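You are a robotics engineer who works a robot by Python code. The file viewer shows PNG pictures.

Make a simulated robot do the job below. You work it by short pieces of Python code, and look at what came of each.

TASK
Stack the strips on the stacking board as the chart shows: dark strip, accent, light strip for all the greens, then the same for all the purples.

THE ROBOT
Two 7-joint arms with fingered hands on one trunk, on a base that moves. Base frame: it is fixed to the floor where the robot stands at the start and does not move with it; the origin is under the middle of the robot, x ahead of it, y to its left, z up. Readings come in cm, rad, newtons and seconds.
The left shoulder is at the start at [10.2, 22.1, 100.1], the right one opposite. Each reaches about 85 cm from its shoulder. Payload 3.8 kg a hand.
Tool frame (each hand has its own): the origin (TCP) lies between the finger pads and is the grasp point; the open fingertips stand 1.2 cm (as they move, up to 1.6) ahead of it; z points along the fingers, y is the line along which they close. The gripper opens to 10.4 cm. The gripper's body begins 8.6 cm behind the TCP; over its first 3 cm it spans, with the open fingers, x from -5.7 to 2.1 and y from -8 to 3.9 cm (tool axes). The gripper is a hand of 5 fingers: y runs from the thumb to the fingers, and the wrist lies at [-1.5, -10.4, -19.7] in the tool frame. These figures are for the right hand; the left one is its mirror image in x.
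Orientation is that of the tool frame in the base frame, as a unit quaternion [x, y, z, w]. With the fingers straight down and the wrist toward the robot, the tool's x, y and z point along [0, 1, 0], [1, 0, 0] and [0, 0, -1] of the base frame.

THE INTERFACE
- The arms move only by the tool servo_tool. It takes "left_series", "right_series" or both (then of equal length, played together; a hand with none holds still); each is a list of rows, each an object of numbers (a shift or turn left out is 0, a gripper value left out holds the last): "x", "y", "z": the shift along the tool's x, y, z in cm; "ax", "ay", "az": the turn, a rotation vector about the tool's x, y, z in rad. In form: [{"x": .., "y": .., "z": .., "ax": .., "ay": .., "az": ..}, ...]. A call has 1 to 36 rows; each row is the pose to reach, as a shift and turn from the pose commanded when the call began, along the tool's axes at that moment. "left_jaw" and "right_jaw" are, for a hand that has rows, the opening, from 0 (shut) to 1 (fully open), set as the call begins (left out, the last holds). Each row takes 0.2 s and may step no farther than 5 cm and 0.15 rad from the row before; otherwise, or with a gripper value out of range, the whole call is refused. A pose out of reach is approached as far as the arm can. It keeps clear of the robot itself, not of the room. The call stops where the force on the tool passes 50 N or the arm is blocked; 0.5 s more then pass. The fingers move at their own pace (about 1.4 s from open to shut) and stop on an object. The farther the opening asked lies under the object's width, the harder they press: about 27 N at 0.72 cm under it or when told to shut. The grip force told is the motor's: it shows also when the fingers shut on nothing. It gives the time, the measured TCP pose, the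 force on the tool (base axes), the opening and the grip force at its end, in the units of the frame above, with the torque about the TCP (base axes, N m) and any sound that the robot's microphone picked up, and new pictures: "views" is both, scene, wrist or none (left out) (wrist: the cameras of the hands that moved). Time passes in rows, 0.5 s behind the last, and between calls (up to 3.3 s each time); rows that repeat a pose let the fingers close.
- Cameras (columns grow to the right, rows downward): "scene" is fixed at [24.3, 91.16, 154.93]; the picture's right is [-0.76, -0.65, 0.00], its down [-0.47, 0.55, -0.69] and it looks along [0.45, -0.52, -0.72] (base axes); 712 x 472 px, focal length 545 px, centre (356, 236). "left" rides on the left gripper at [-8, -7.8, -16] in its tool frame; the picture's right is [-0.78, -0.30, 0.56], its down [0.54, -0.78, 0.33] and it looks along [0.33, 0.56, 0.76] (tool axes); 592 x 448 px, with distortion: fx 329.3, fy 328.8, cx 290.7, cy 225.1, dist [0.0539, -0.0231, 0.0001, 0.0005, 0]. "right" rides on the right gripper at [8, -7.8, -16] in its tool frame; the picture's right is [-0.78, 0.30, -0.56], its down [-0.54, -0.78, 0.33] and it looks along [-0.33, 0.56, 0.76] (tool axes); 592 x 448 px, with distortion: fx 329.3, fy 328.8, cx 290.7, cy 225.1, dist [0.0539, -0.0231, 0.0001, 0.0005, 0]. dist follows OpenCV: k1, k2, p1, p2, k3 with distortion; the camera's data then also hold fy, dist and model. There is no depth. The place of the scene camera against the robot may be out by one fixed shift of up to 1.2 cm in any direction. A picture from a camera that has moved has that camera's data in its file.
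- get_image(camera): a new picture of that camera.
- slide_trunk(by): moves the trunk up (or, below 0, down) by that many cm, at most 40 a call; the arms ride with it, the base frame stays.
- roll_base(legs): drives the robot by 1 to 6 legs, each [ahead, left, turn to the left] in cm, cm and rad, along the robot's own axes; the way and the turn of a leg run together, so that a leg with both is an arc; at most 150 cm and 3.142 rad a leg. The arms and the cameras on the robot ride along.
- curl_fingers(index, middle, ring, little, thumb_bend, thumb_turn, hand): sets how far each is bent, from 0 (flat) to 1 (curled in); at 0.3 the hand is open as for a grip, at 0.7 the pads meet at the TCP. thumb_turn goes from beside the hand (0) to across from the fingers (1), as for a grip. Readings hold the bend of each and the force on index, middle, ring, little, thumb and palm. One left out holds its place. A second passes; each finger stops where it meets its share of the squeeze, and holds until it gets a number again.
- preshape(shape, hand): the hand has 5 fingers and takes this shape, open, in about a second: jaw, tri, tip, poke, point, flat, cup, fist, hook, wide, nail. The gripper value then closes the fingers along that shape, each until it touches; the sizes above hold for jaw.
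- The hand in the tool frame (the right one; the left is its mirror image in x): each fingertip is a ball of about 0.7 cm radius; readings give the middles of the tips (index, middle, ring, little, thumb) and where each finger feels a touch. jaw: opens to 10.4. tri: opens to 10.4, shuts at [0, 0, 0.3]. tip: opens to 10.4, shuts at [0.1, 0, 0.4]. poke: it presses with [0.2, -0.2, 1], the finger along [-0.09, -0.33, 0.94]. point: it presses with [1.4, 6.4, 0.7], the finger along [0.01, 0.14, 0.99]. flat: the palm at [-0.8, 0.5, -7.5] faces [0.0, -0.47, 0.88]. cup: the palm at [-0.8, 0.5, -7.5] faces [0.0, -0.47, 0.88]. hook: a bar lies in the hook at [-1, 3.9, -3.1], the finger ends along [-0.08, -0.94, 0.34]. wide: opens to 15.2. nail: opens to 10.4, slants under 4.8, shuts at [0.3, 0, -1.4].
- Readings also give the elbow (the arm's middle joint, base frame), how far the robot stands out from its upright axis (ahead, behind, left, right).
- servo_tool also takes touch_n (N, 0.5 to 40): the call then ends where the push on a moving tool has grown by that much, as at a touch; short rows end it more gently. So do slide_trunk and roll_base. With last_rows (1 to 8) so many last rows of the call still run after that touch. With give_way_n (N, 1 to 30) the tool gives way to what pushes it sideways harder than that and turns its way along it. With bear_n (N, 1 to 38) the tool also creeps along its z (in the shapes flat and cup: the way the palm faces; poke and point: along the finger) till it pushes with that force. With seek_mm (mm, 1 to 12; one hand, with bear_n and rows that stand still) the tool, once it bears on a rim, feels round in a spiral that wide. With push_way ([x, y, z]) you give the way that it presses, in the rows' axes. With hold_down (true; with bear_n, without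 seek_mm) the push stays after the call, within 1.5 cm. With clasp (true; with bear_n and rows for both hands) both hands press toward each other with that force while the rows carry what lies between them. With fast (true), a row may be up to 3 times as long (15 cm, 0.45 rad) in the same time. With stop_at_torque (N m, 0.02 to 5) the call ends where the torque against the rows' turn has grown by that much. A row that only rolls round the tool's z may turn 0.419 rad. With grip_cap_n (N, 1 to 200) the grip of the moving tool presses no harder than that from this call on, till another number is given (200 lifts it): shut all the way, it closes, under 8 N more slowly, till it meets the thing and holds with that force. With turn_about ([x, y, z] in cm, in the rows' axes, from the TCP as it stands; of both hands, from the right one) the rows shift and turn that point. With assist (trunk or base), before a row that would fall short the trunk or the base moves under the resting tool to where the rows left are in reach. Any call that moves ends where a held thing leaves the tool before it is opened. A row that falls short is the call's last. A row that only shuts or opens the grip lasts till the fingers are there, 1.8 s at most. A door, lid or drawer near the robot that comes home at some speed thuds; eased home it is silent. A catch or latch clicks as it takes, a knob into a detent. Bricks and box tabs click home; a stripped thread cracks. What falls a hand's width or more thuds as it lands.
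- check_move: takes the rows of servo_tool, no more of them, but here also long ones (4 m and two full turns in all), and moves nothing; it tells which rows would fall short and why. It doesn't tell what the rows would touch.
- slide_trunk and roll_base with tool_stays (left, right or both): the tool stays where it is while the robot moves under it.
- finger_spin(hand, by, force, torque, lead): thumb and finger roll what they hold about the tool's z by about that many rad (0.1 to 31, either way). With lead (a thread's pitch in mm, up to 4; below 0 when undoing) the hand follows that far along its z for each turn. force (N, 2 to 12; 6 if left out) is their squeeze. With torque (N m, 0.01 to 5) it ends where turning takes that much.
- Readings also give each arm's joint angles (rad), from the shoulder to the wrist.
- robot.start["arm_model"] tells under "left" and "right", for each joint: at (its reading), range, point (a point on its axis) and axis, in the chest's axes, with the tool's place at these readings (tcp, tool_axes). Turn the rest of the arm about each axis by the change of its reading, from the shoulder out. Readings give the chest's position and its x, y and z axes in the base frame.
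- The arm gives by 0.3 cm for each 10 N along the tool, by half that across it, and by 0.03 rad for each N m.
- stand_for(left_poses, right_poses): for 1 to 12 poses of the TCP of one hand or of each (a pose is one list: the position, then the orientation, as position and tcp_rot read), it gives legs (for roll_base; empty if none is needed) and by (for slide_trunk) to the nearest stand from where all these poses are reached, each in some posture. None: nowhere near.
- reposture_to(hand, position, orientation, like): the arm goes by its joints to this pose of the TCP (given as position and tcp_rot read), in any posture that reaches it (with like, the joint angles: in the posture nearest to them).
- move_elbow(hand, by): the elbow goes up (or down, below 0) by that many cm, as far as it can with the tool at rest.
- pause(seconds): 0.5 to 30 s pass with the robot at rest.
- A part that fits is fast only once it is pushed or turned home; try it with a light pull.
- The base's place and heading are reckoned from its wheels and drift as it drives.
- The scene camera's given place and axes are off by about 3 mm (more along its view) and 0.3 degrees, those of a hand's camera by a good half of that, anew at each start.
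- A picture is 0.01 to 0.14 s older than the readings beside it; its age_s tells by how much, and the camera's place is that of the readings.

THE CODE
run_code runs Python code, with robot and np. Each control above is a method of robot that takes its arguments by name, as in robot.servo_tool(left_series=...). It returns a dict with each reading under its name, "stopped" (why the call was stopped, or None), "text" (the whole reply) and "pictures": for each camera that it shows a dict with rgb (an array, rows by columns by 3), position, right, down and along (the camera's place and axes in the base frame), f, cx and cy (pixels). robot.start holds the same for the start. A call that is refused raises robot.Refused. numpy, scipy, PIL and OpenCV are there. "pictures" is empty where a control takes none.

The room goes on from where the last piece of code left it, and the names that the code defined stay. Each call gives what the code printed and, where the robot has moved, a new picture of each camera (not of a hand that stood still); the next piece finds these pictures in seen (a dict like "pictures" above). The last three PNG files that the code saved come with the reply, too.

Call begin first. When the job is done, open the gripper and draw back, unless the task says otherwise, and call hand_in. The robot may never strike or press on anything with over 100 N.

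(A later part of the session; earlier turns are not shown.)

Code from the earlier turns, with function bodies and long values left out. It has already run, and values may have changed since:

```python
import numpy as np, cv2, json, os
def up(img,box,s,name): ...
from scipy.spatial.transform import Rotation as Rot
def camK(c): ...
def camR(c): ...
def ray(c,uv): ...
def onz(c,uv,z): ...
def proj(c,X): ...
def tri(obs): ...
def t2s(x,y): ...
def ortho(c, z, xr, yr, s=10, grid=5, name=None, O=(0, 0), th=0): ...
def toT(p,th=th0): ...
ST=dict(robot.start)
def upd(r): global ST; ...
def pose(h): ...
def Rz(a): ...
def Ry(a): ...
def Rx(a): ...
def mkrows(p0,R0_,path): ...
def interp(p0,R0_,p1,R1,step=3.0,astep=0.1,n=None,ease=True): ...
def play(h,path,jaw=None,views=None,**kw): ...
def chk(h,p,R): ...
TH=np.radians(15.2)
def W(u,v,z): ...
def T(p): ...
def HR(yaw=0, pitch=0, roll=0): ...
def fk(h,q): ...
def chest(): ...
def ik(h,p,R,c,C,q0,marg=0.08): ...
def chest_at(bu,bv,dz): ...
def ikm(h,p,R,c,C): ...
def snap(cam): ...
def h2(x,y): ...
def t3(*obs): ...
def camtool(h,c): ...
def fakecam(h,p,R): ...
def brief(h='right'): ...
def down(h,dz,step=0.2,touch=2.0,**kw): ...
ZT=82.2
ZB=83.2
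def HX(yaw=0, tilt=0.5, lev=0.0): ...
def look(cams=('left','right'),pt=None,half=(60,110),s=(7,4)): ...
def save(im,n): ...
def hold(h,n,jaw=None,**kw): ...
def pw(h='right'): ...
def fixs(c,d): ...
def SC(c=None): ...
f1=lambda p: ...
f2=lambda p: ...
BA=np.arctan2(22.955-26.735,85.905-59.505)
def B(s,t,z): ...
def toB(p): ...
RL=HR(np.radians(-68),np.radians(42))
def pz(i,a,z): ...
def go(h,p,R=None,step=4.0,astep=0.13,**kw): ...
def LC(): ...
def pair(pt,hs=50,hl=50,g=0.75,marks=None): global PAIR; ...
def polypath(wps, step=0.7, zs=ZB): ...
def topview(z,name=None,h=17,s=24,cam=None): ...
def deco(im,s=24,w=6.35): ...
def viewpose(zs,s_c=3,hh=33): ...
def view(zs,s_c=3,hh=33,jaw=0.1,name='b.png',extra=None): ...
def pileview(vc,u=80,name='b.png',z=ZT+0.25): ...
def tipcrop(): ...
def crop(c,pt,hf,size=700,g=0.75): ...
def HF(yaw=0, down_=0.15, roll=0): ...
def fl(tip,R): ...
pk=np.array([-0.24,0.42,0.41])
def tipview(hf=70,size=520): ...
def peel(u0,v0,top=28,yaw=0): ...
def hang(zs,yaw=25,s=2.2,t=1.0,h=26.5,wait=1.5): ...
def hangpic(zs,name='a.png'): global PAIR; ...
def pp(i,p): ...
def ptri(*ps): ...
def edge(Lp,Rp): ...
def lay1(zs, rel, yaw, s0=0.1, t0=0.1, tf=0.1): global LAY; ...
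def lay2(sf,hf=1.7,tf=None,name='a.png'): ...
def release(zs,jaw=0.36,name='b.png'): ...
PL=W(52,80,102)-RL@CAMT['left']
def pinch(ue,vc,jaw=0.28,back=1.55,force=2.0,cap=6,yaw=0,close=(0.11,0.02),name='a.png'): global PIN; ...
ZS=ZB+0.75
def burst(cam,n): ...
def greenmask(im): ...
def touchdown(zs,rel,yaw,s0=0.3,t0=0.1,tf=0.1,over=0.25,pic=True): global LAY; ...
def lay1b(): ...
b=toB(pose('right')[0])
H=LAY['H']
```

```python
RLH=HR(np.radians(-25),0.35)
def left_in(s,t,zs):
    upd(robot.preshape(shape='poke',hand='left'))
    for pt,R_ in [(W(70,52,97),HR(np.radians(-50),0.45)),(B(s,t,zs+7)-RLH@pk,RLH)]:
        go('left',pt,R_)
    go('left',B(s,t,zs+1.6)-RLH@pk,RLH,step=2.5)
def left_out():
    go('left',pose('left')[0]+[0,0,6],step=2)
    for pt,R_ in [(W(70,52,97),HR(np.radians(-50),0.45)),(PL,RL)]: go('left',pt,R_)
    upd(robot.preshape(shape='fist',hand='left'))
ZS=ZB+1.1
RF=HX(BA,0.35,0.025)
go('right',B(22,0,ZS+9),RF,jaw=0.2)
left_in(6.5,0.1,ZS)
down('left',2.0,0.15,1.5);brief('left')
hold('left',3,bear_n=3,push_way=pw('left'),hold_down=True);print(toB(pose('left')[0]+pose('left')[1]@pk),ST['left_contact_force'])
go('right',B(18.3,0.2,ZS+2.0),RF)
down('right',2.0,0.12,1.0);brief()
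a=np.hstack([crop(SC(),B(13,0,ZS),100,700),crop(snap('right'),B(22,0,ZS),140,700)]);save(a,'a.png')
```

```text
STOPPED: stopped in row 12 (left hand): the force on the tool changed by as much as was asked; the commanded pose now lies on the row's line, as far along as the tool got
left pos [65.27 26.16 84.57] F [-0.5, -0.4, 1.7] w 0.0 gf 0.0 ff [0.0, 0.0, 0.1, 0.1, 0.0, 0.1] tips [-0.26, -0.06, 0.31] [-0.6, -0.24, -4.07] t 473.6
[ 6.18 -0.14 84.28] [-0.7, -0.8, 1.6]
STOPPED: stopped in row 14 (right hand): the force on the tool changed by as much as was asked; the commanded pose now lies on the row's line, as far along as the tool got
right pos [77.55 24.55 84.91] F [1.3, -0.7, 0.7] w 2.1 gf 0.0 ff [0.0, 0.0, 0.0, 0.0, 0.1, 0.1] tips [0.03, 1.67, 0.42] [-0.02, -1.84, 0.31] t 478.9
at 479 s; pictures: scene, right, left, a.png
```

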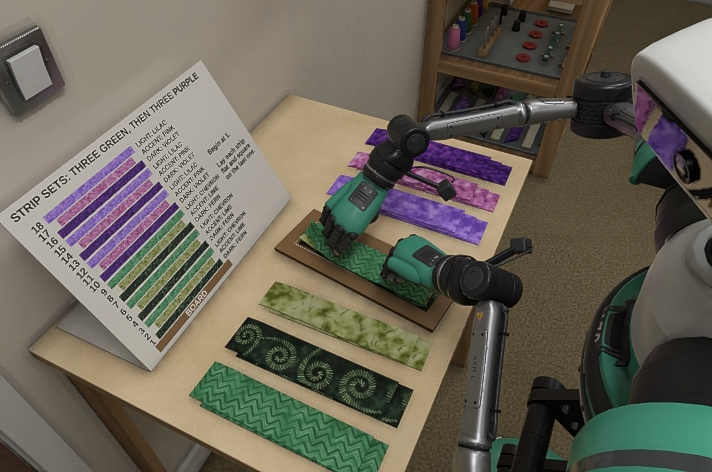

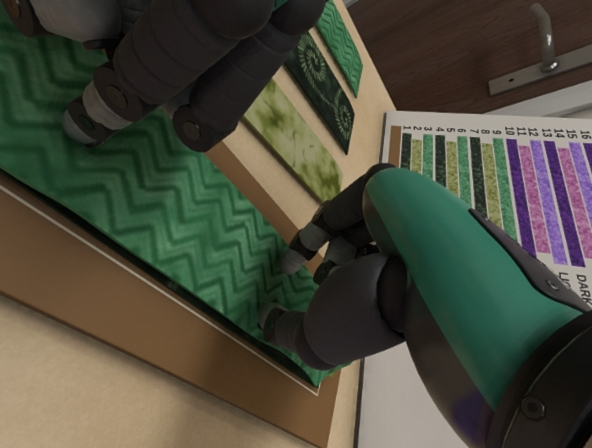

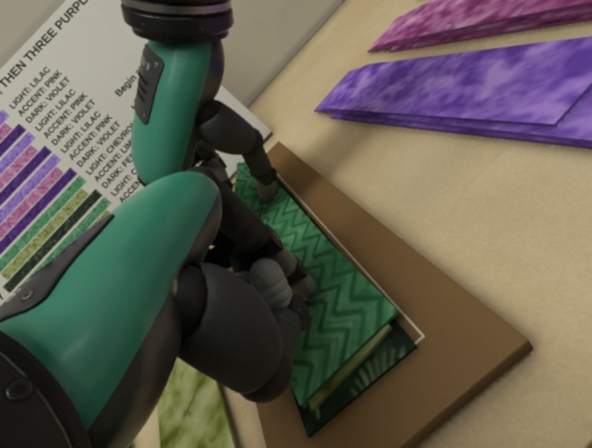

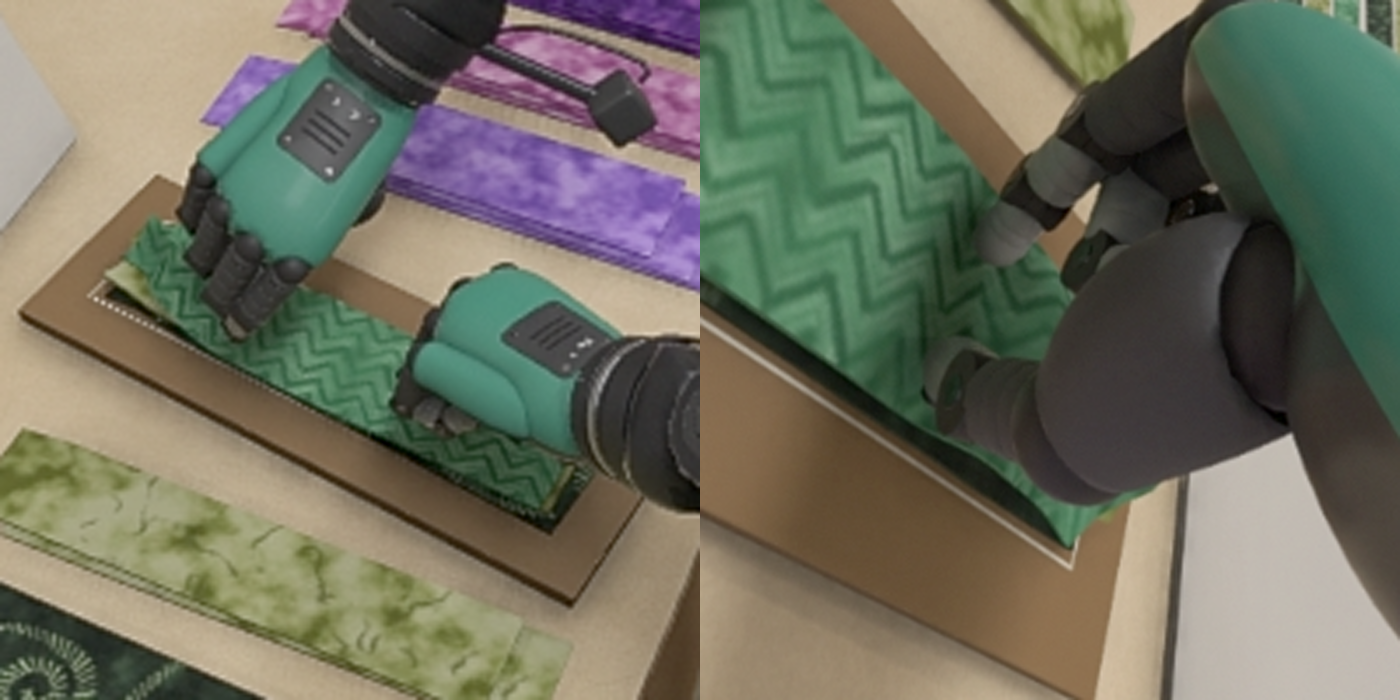

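```python
print(ST['left_contact_force'])
p0,R0_=pose('right');z=p0[2]
play('right',interp(p0,R0_,B(26.8,-0.1,z),R0_,n=24,ease=False),bear_n=1.5,push_way=pw());brief();brief('left')
go('right',pose('right')[0]+[0,0,4.5],step=1.5)
a=np.hstack([crop(SC(),B(18,0,ZS),70,600),crop(snap('right'),B(23,0,ZS),110,600)]);save(a,'a.png')
```

```text
[-0.5, 0.1, 2.4]
right pos [85.96 22.85 84.65] F [0.0, 0.3, 0.7] w 2.29 gf 3.7 ff [0.0, 0.0, 0.0, 0.1, 0.1, 0.0] tips [0.03, 1.67, 0.42] [-0.02, -1.84, 0.31] t 484.4
left pos [65.32 26.06 84.62] F [-0.7, -0.7, 3.9] w 0.0 gf 0.0 ff [0.0, 0.0, 0.0, 0.0, 0.1, 0.0] tips [-0.26, -0.3, 0.22] [-0.54, -0.35, -4.08] t 484.4
STOPPED: stopped in row 4 (right hand): the held thing left the tool; the commanded pose is now the measured one
go err right [ 0.16  0.01 -2.24] 0.0 [1.199, 0.827, -1.045, 1.466, 1.606, -1.011, -1.124] a turn about the tool's z of: [2.967, -2.269]
trunk travel left (down, up): [-21.6, 24.0]
robot x, y, heading: [13.51, 46.22, 0.258]
stands out: [65.3, 37.2, 35.3, 49.5]
chest position: [14.9, 46.4, 114.27]
chest axes: [[0.9561, 0.2509, -0.1516], [-0.2538, 0.9673, 0.0], [0.1467, 0.0384, 0.9884]]
stopped in row 4 (right hand): the held thing left the tool; the commanded pose is now the measured one
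Traceback (most recent call last):
  File "code73", line 5, in <module>
    go('right',pose('right')[0]+[0,0,4.5],step=1.5)
    ~~^^^^^^^^^^^^^^^^^^^^^^^^^^^^^^^^^^^^^^^^^^^^^
  File "code32", line 8, in go
    print('go err',h,p1-np.array(p),round(ea,3),ST[h+'_joint angles'],r['text'][-400:]); raise RuntimeError('fell short')
                                                                                         ^^^^^^^^^^^^^^^^^^^^^^^^^^^^^^^^
RuntimeError: fell short
at 486 s; pictures: scene, right
```

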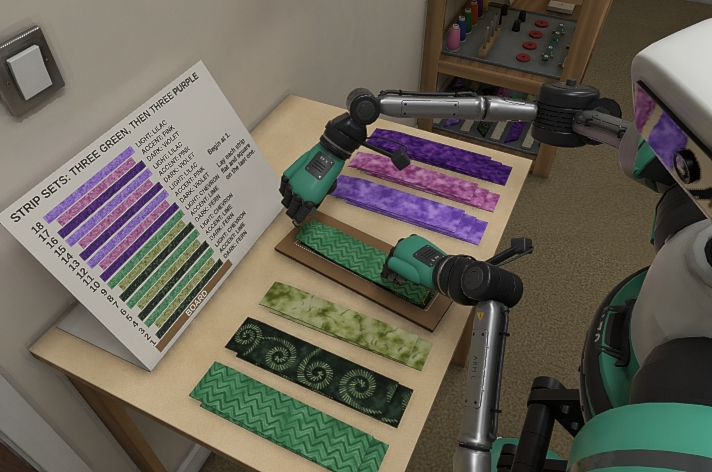

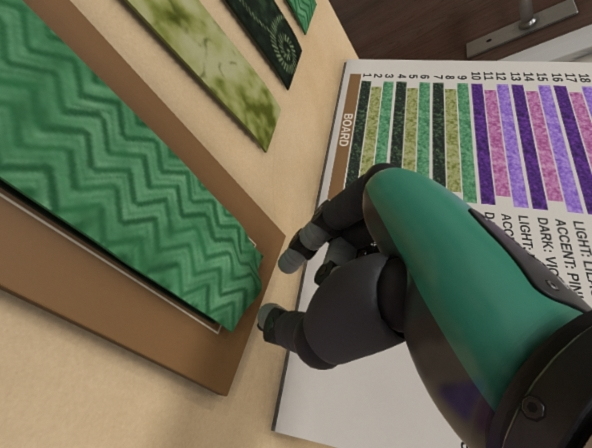

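```python
go('right',pose('right')[0]+[0,0,4],step=2)
left_out()
def stackview(zs,name='b.png'):
    im=view(zs,name=None)
    l=crop(LC(),B(13,0,zs+1),90,840);r2=crop(SC(),B(24,0,zs),30,420);r3=crop(SC(),B(2,0,zs),30,420)
    save(np.hstack([im,l,np.vstack([r2,r3])]),name)
stackview(ZS)
```

```text
at 499 s; pictures: scene, right, left, b.png
```

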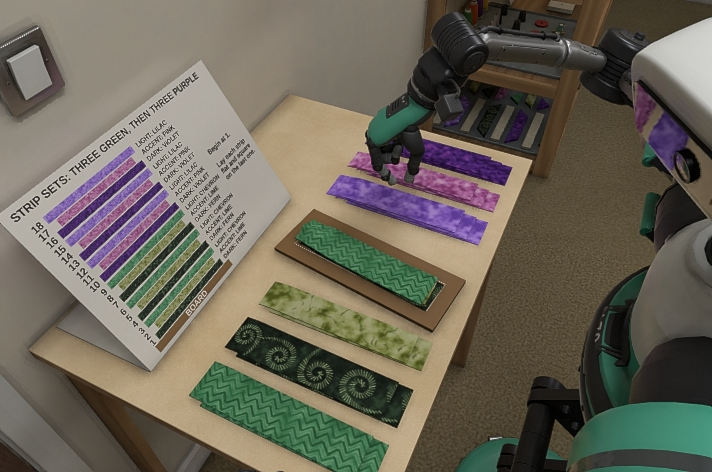

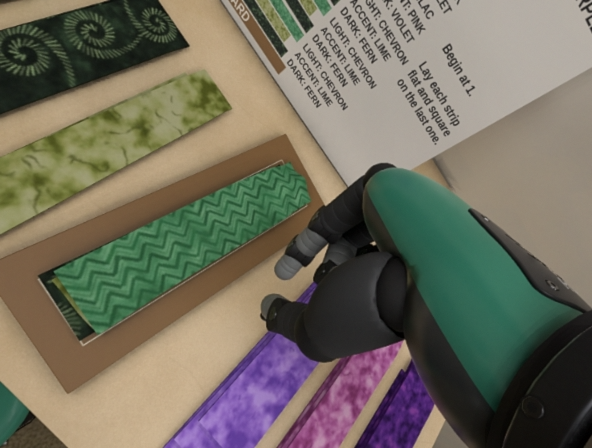

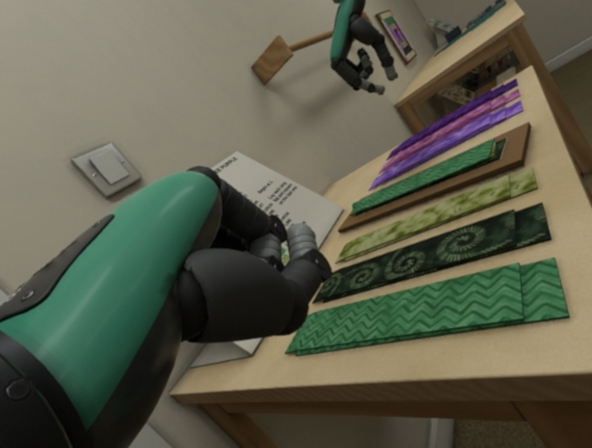

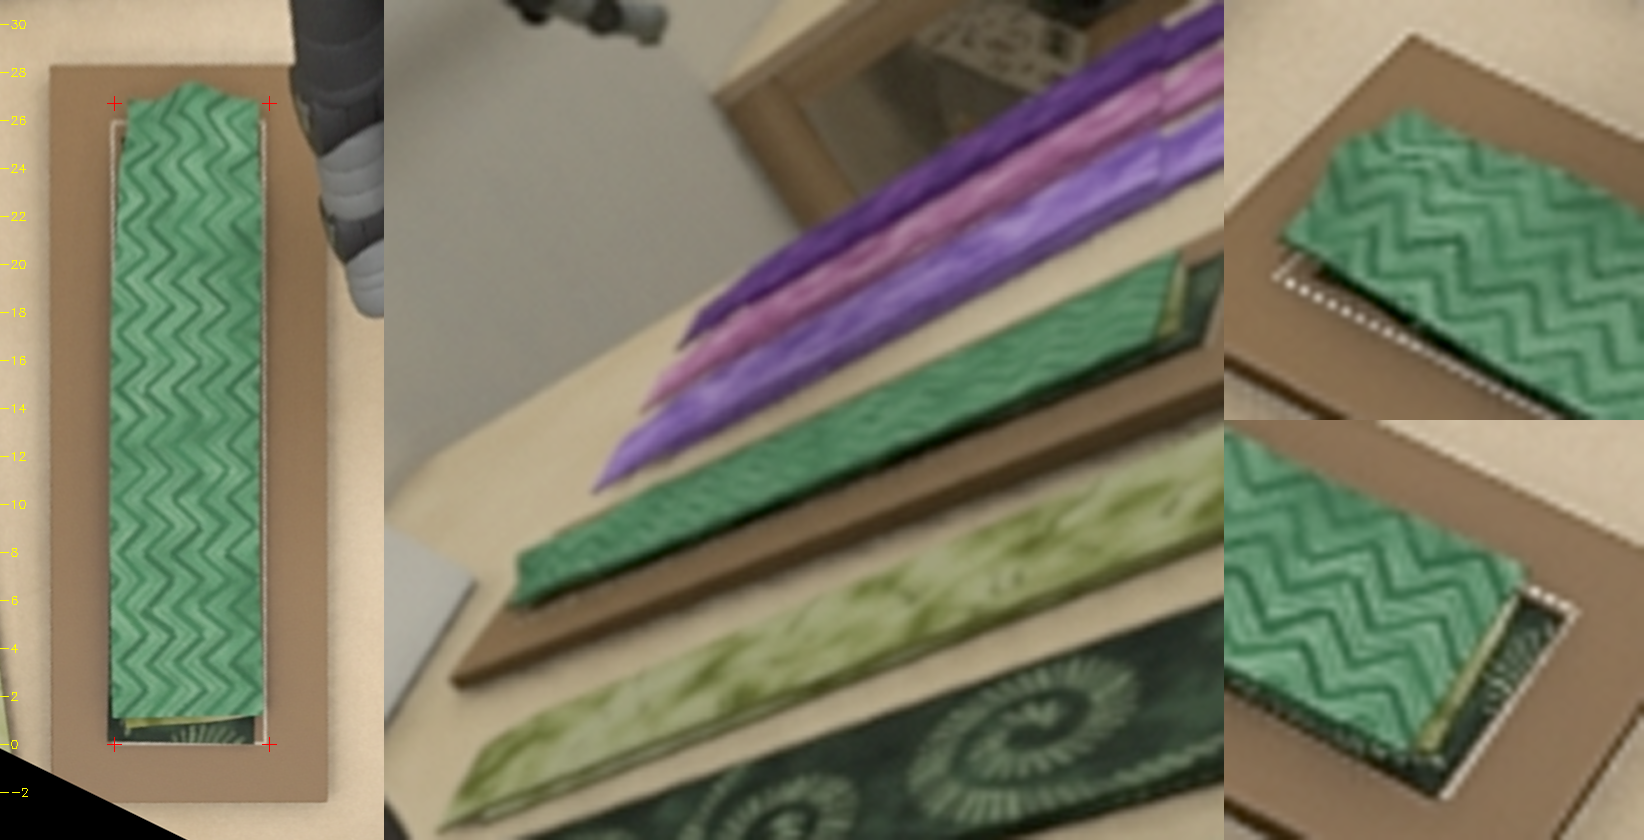

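```python
def pinch(ue,vc,jaw=0.29,back=1.3,force=2.0,cap=6,yaw=0,close=(0.02,),name='a.png',tilt=0.3):
    global PIN
    R=HX(yaw,tilt,0.025)
    go('right',W(ue-back-4,vc+0.1,94),R,jaw=jaw)
    c=snap('right');ov=ortho(c,ZT+0.25,(ue-7,ue+3),(vc-5,vc+5),40,grid=1,th=TH);ov=(255*(ov/255.)**0.7).astype(np.uint8)
    tg=W(ue-back,vc+0.1,84.5)
    go('right',tg,R,step=3)
    if np.linalg.norm((tg-pose('right')[0])[:2])>0.13: go('right',tg,R)
    down('right',1.7,0.12,1.5)
    hold('right',3,bear_n=force,push_way=pw());ims=[ov,tipview(70,400)]
    for jw in close:
        hold('right',5,jaw=jw,bear_n=force,push_way=pw(),grip_cap_n=cap);brief()
    ims.append(tipview(70,400))
    p0=T(pose('right')[0]);PIN=dict(p=p0,ue=ue,vc=vc)
    go('right',W(p0[0]-0.1,p0[1],p0[2]+1.2),R,step=0.5)
    go('right',W(p0[0]-1.0,p0[1],p0[2]+4.5),HX(yaw,0.55,0.025),step=1.2);brief();ims.append(tipview(100,400))
    save(np.hstack(ims),name)
def peel(u0,v0,top=28,yaw=0):
    p0,R0_=pose('right');path=[]
    for ds,h,st,tl in [(-4,10,1.5,0.8),(-8.3,15,1.8,0.9),(-13,19.3,1.8,0.8),(-17,22,1.5,0.6),(-19.5,23.6,0.8,0.5),(-20.8,25.2,0.4,0.5),(-21,top,0.8,0.5)]:
        R=HX(yaw,tl,0.025)
        p1=W(u0+ds,v0,ZT+0.4+h);path+=interp(p0,R0_,p1,R,st,0.05,ease=False);p0,R0_=p1,R
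    return play('right',path)
pinch(85.75,46.1)
```

```text
STOPPED: stopped in row 13 (right hand): the force on the tool changed by as much as was asked; the commanded pose now lies on the row's line, as far along as the tool got
right pos [84.28 46.24 83.35] F [0.8, -0.7, 2.5] w 0.53 gf 6.2 ff [0.0, 0.0, 0.0, 0.1, 0.1, 0.0] tips [0.21, 0.6, 0.36] [0.08, -1.04, 0.15] t 509.9
right pos [83.32 46.1  87.79] F [0.4, -0.3, 0.0] w 0.49 gf 5.7 ff [0.0, 0.1, 0.0, 0.1, 0.0, 0.0] tips [0.21, 0.6, 0.36] [0.08, -1.04, 0.15] t 512.5
at 512 s; pictures: scene, right, a.png
```

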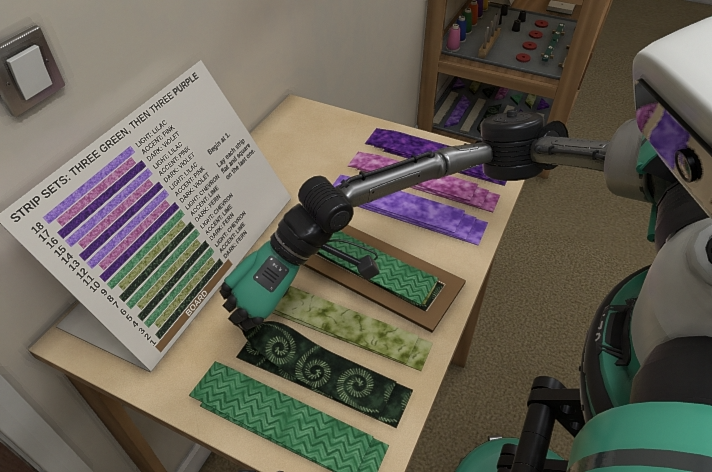

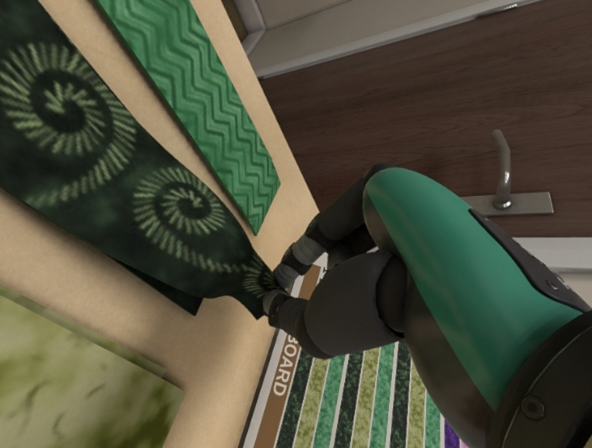

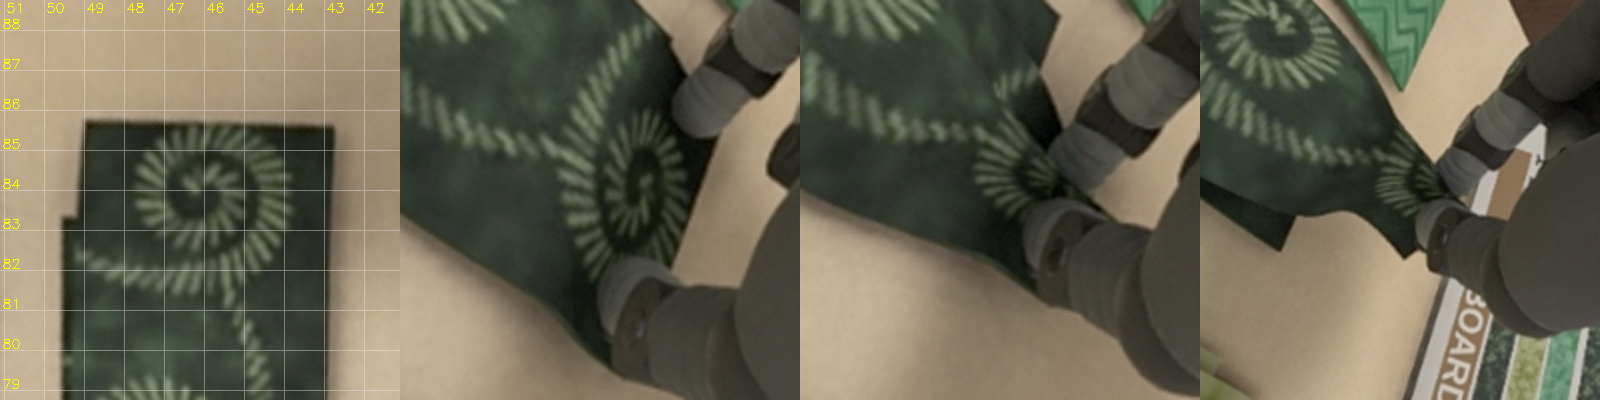

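```python
def minjerk(p0,R0_,p1,R1,n):
    a=Rot.from_matrix(R0_.T@R1).as_rotvec();out=[]
    for i in range(1,n+1):
        t=i/n;t=t**3*(10-15*t+6*t*t);out.append((p0+(p1-p0)*t,R0_@Rot.from_rotvec(a*t).as_matrix()))
    return out
def avgcam(f,n=4):
    cs=[f() for i in range(n)];c=dict(cs[-1]);c['rgb']=np.mean([x['rgb'] for x in cs],axis=0).astype(np.uint8);return c
def hangpic(zs,name='a.png',n=1):
    global PAIR
    cs=[avgcam(SC,n),avgcam(LC,n),avgcam(lambda:snap('right'),n)];ims=[];PAIR=[];pt=B(1,0,zs+1.5);size=600
    for c,hf in zip(cs,(37.5,37.5,75)):
        uv=proj(c,pt)[0].astype(int);H_,W_=c['rgb'].shape[:2];n_=int(2*hf)
        x0=int(np.clip(uv[0]-hf,0,W_-n_));y0=int(np.clip(uv[1]-hf,0,H_-n_));k=size/n_
        im=(255*(c['rgb'][y0:y0+n_,x0:x0+n_]/255.)**0.7).astype(np.uint8)
        im=cv2.resize(im,(size,size),interpolation=cv2.INTER_CUBIC)
        for m in proj(c,[B(0.6,3.2,zs),B(0.6,-3.2,zs)]):
            cv2.circle(im,(int((m[0]-x0+0.5)*k),int((m[1]-y0+0.5)*k)),4,(255,0,0),-1)
        ims.append(im);PAIR.append((c,x0,y0,k))
    save(np.hstack(ims),name);print('TCP',toB(pose('right')[0]))
TILT=0.5
def hang(zs,yaw=8,s=2.2,t=0.8,h=26.0,wait=1.0,n=36):
    RH=HX(BA+np.radians(yaw),TILT,0.025)
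    p,R=pose('right');tg=B(s,t,zs+h)
    if p[2]<tg[2]-0.3: play('right',minjerk(p,R,np.r_[p[:2],tg[2]],R,int(8+2*(tg[2]-p[2]))))
    p,R=pose('right')
    play('right',minjerk(p,R,tg,RH,n))
    upd(robot.pause(seconds=wait))
    hangpic(zs,n=4)
peel(PIN['p'][0],PIN['p'][1]);brief()
hang(ZS)
```

```text
right pos [ 63.34  46.35 110.79] F [0.1, -0.1, 0.2] w 0.49 gf 6.0 ff [0.0, 0.0, 0.1, 0.0, 0.0, 0.0] tips [0.21, 0.6, 0.36] [0.08, -1.04, 0.15] t 519.2
TCP [  2.23   0.74 110.05]
at 528 s; pictures: scene, right, a.png
```

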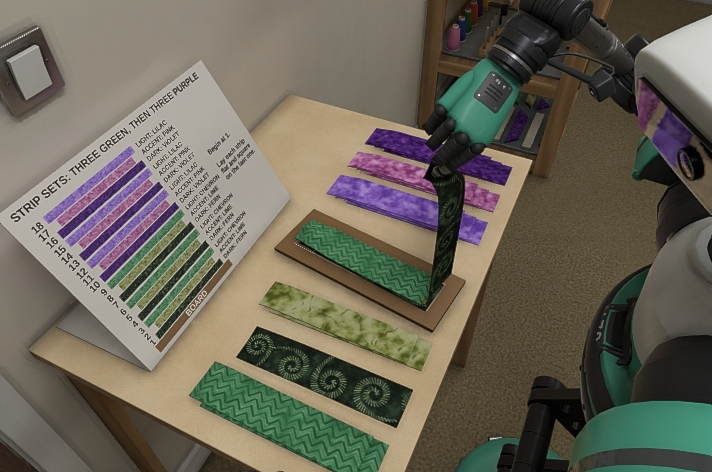

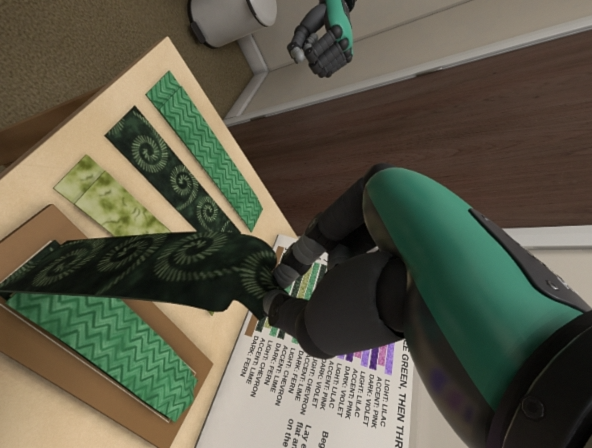

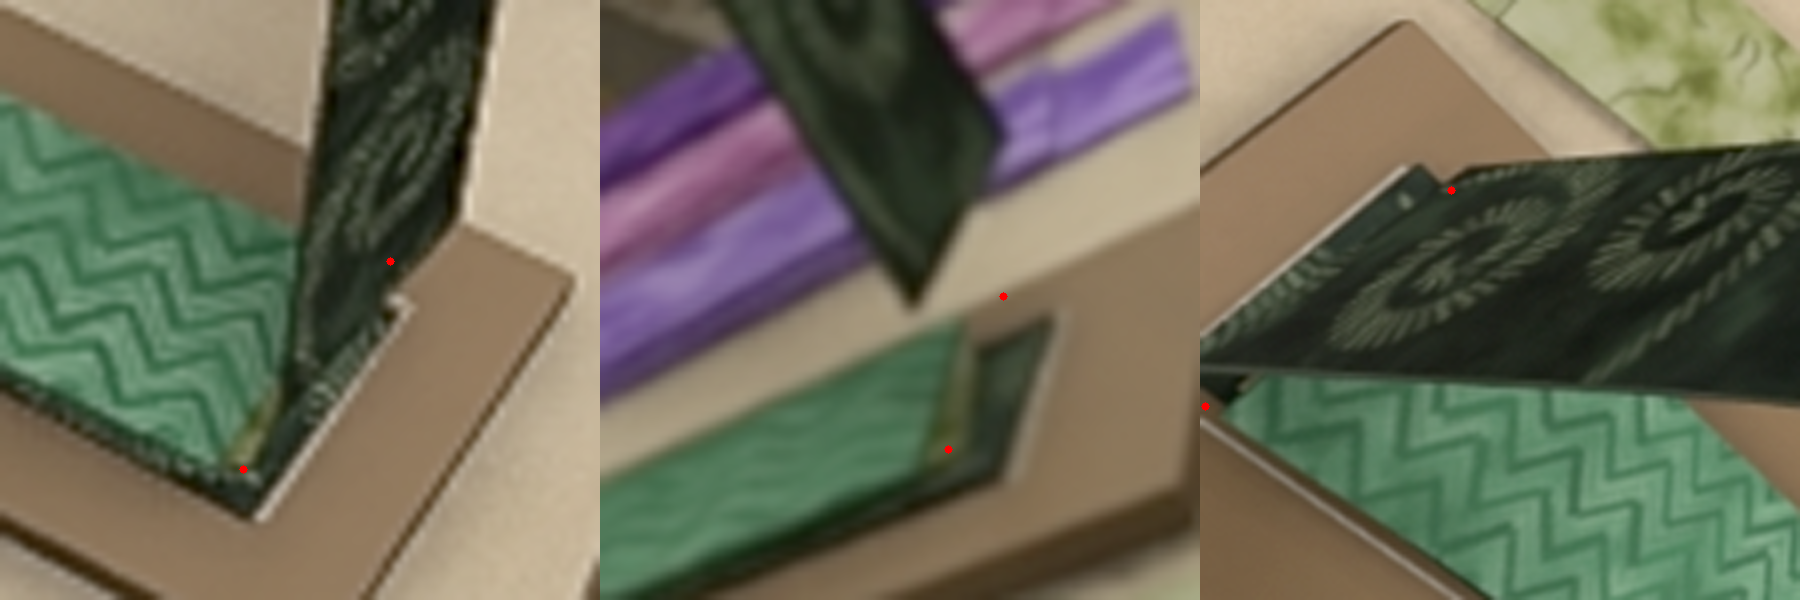

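```python
m,tw=edge([(283,395),(915,313),(1468,168)],[(465,222),(1008,138),None])
rel=m-toB(pose('right')[0])
print('stack corner',ptri((222,462),(924,470),None),ptri(None,(968,318),(1225,402)))
```

```text
L [-0.05  2.97 86.69] [ 0.8  0.9  0.6 -0.3  2.3  1.9] R [-0.9  -2.69 87.1 ] [-0.4 -0.1  0.5 -0.3]
mid [-0.47  0.14 86.9 ] twist 8.6 width 5.74 rel [ -2.7   -0.6  -23.15]
stack corner (array([ 1.09,  3.16, 84.12]), array([ 0.,  0., -0.,  0.])) (array([ 0.99, -2.9 , 84.26]), array([ 1.4, -0.3,  2.2,  0.9]))
at 528 s; pictures: none, as the robot has not moved
```

```python
def zn(n): return ZB+0.15+0.4*(n-1)
def lay1(zs,rel,yaw0,dyaw,s0=0.6,t0=0.1,tf=0.15,sink=0.0,pic=True):
    global LAY
    rel=Rz(np.radians(dyaw))@np.array(rel);yaw=yaw0+dyaw
    H=-rel[2]+0.35-sink;sh=s0-rel[0];th_=t0-rel[1];o=-rel[0]
    LAY=dict(zs=zs,H=H,s0=s0,th=th_,yaw=yaw,tf=tf,o=o,sh=sh)
    p,R=pose('right');R1=HX(BA+np.radians(yaw),TILT,0.025);tg=B(sh,th_,zs+H+0.7)
    play('right',minjerk(p,R,tg,R1,int(12+abs(dyaw)*0.6)))
    e=tg-pose('right')[0]
    tt=lambda f:th_+(tf-th_)*f
    play('right',polypath([(sh,th_,H+0.1,yaw,TILT)],0.1,zs)+[])
    play('right',polypath([(sh+0.4,th_,H-0.15,yaw,TILT),(sh+1.3,th_,H-0.6,yaw,TILT),(sh+2.6,th_,H-1.4,yaw,TILT)],0.25,zs))
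    play('right',polypath([(s0+o*0.7+5.0,tt(0.1),H-3.1,yaw*0.95,TILT+0.05),(s0+o*0.5+8.3,tt(0.25),H-5.4,yaw*0.8,TILT+0.15)],0.6,zs))
    if pic: hangpic(zs)
def lay2(sf,hf=1.7,tf=None,name='a.png',pic=True,yf=0):
    zs,H,s0,th_,yaw=[LAY[k] for k in ('zs','H','s0','th','yaw')]
    if tf is None: tf=LAY['tf']
    t_now=toB(pose('right')[0])[1]
    tt=lambda f:t_now+(tf-t_now)*f
    play('right',polypath([(sf-10.2,tt(0.3),14.6,yaw*0.55,0.8),(sf-5.7,tt(0.6),10.0,yaw*0.3,0.8),(sf-2.3,tt(0.85),5.8,yaw*0.1+yf/2,0.6)],0.9,zs))
    play('right',polypath([(sf-0.6,tf,3.2,yf,0.42),(sf,tf,hf,yf,0.33)],0.5,zs))
    print('TCP',toB(pose('right')[0]))
    if pic: laypic(zs,name)
def laypic(zs,name='a.png'):
    s_=SC();im=deco(topview(zs+0.4,cam=s_))
    l=crop(LC(),B(13,0,zs+1),90,840);r_=crop(snap('right'),B(23,0,zs),140,420)
    r2=crop(s_,B(24,0,zs),30,420)
    save(np.hstack([im,l,np.vstack([r_,r2])]),name)
N=3;ZS=zn(N)
lay1(ZS,rel,8,8,s0=0.6,sink=0.2)
```

```text
TCP [ 10.21   0.91 102.17]
at 540 s; pictures: scene, right, a.png
```

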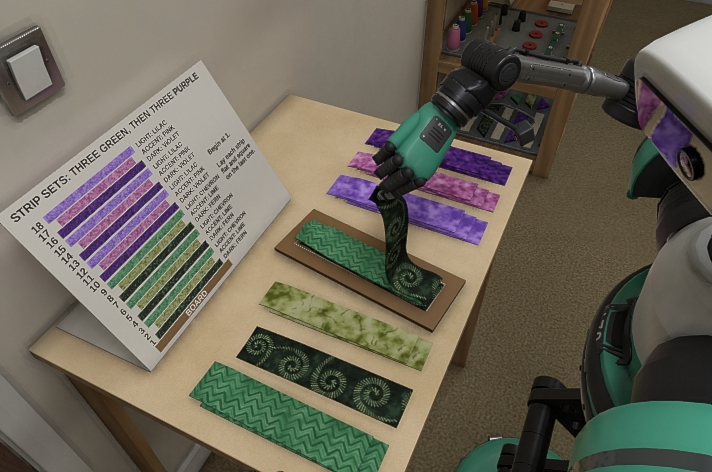

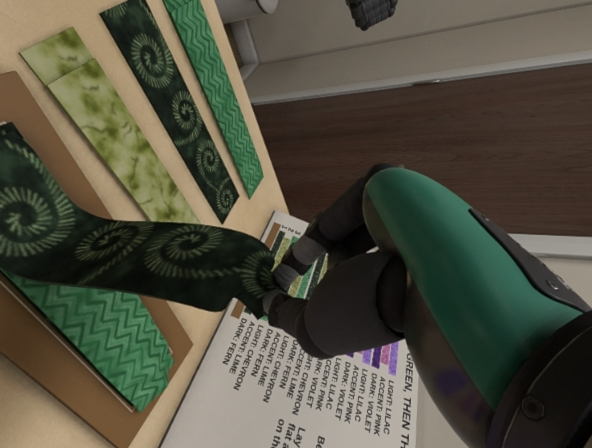

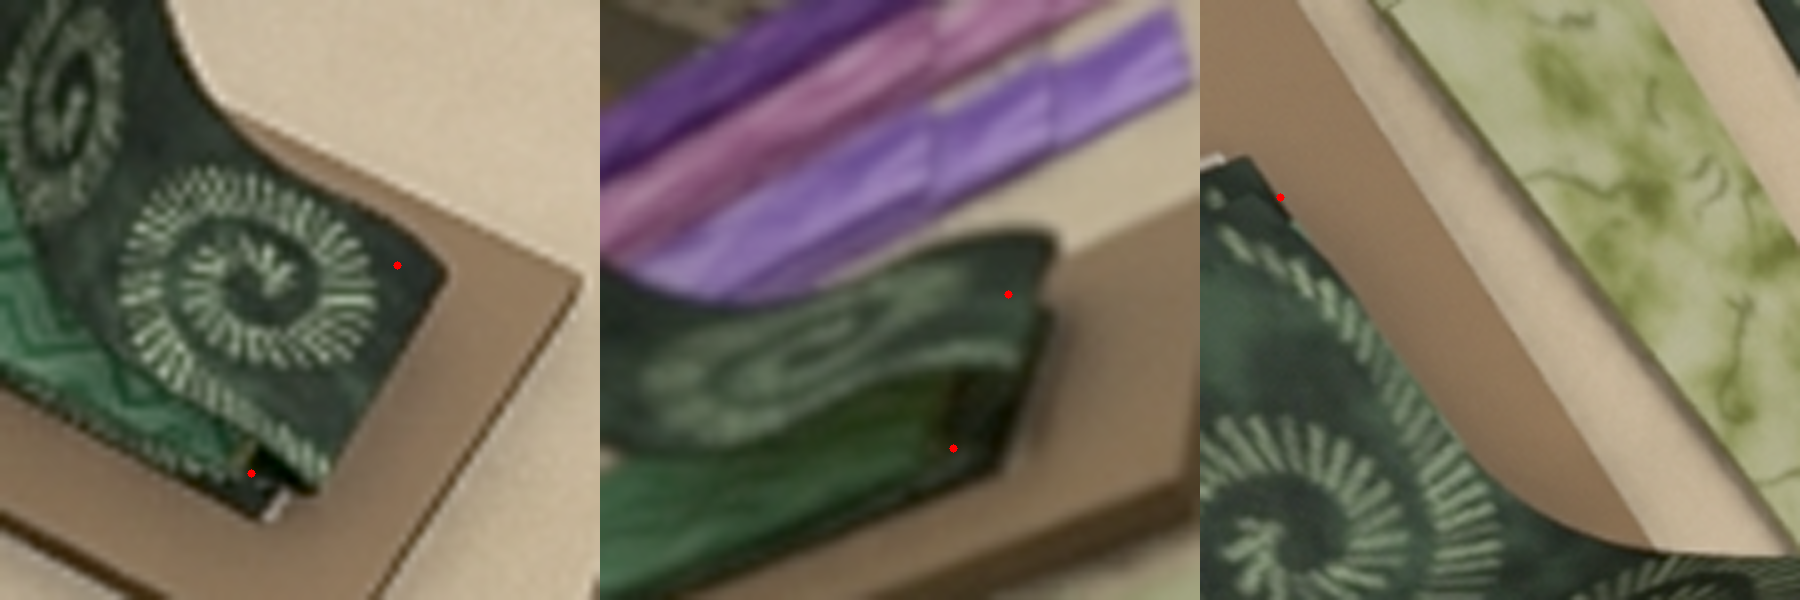

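```python
print(ptri((315,495),(1012,372),None),ptri((447,272),(1060,238),None))
lay2(24.7,hf=2.0)
```

```text
(array([-0.91,  3.7 , 85.16]), array([-0.4, -0.1,  0.6, -0.3])) (array([-0.51, -3.16, 84.73]), array([ 0.2,  0. , -0.2,  0.1]))
TCP [24.5   0.2  86.22]
at 548 s; pictures: scene, right, a.png
```

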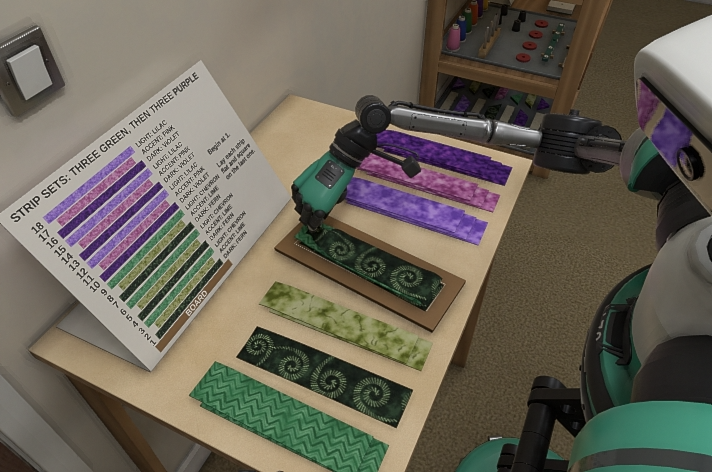

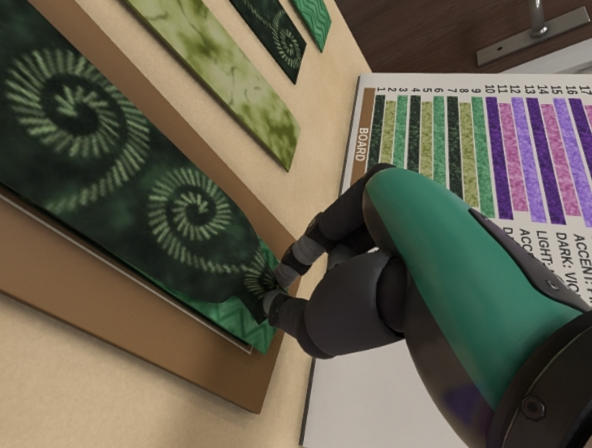

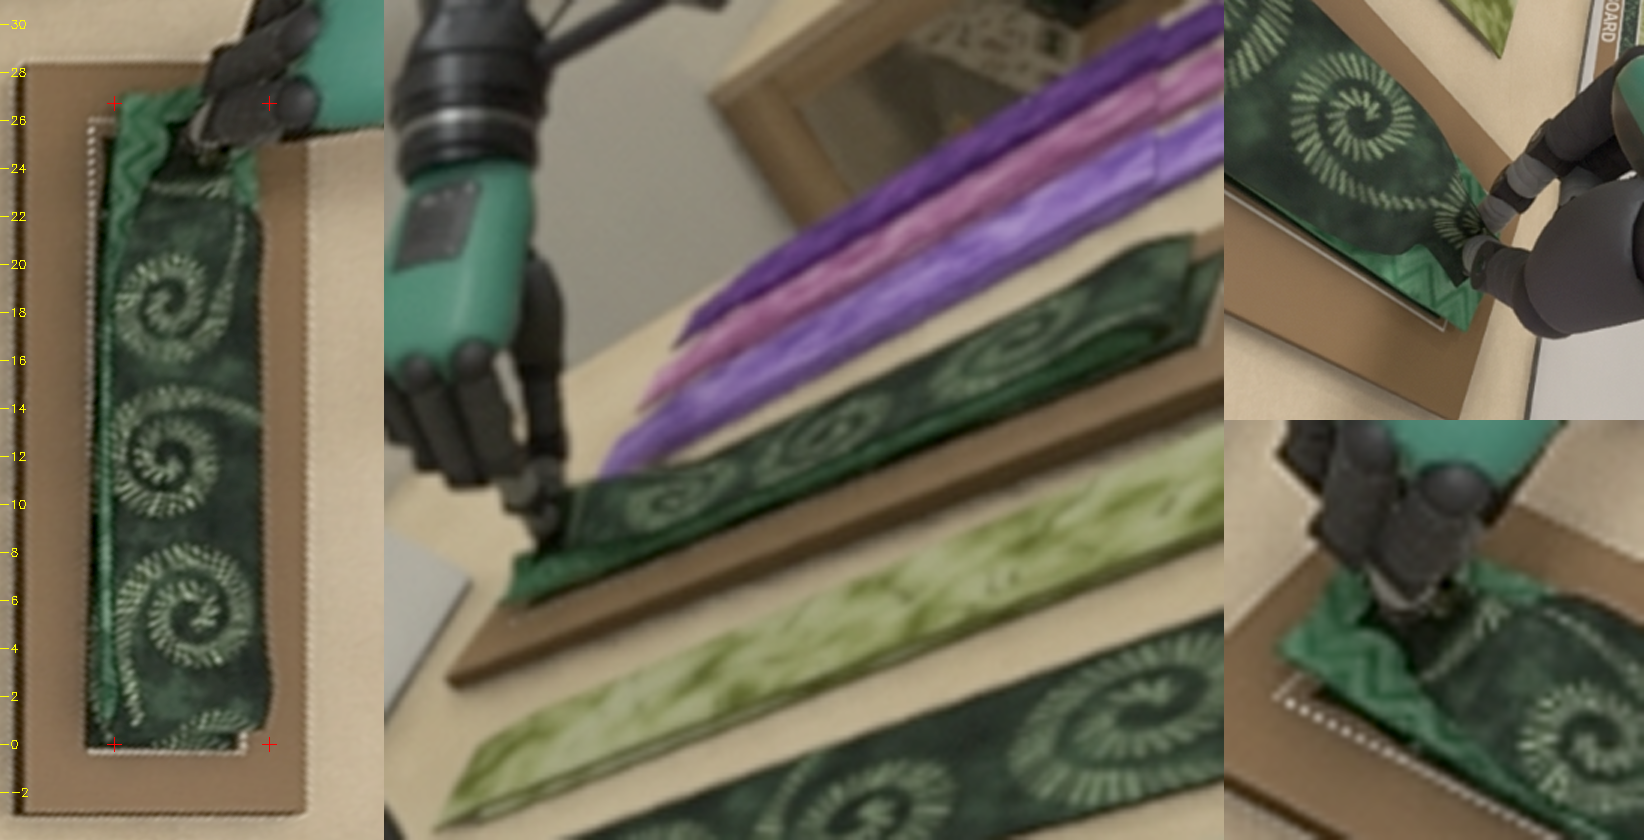

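```python
p,R=pose('right');go('right',B(24.8,0.3,p[2]-0.3),R,step=0.2)
down('right',2.0,0.12,1.5);brief()
ims=[tipview(80,400)]
for jw in (0.12,0.22,0.32):
    hold('right',3,jaw=jw,bear_n=1.5,push_way=pw());brief();ims.append(tipview(80,400))
save(np.hstack(ims),'a.png')
p,R=pose('right');play('right',interp(p,R,p+[0,0,5],R,1.2))
stackview(zn(4))
```

```text
STOPPED: stopped in row 10 (right hand): the force on the tool changed by as much as was asked; the commanded pose now lies on the row's line, as far along as the tool got
right pos [84.31 23.46 85.05] F [-0.2, -0.6, 1.0] w 0.51 gf 6.0 ff [0.0, 0.0, 0.1, 0.1, 0.0, 0.0] tips [0.21, 0.6, 0.36] [0.08, -1.04, 0.15] t 551.2
right pos [84.19 23.43 85.05] F [0.3, 0.2, 0.3] w 1.55 gf 6.0 ff [0.1, 0.0, 0.0, 0.1, 0.0, 0.1] tips [0.07, 0.96, 0.34] [0.0, -1.07, 0.19] t 552.8
right pos [84.17 23.45 85.06] F [0.3, 0.2, 1.1] w 2.33 gf 0.0 ff [0.1, 0.0, 0.0, 0.0, 0.0, 0.0] tips [0.02, 1.96, 0.46] [-0.01, -2.1, 0.31] t 554.4
right pos [84.19 23.4  85.03] F [-0.2, -0.7, -0.2] w 2.71 gf 2.8 ff [0.0, 0.0, 0.0, 0.0, 0.0, 0.0] tips [0.13, 1.8, 0.42] [0.03, -1.75, 0.18] t 555.8
at 562 s; pictures: scene, right, a.png, b.png
```

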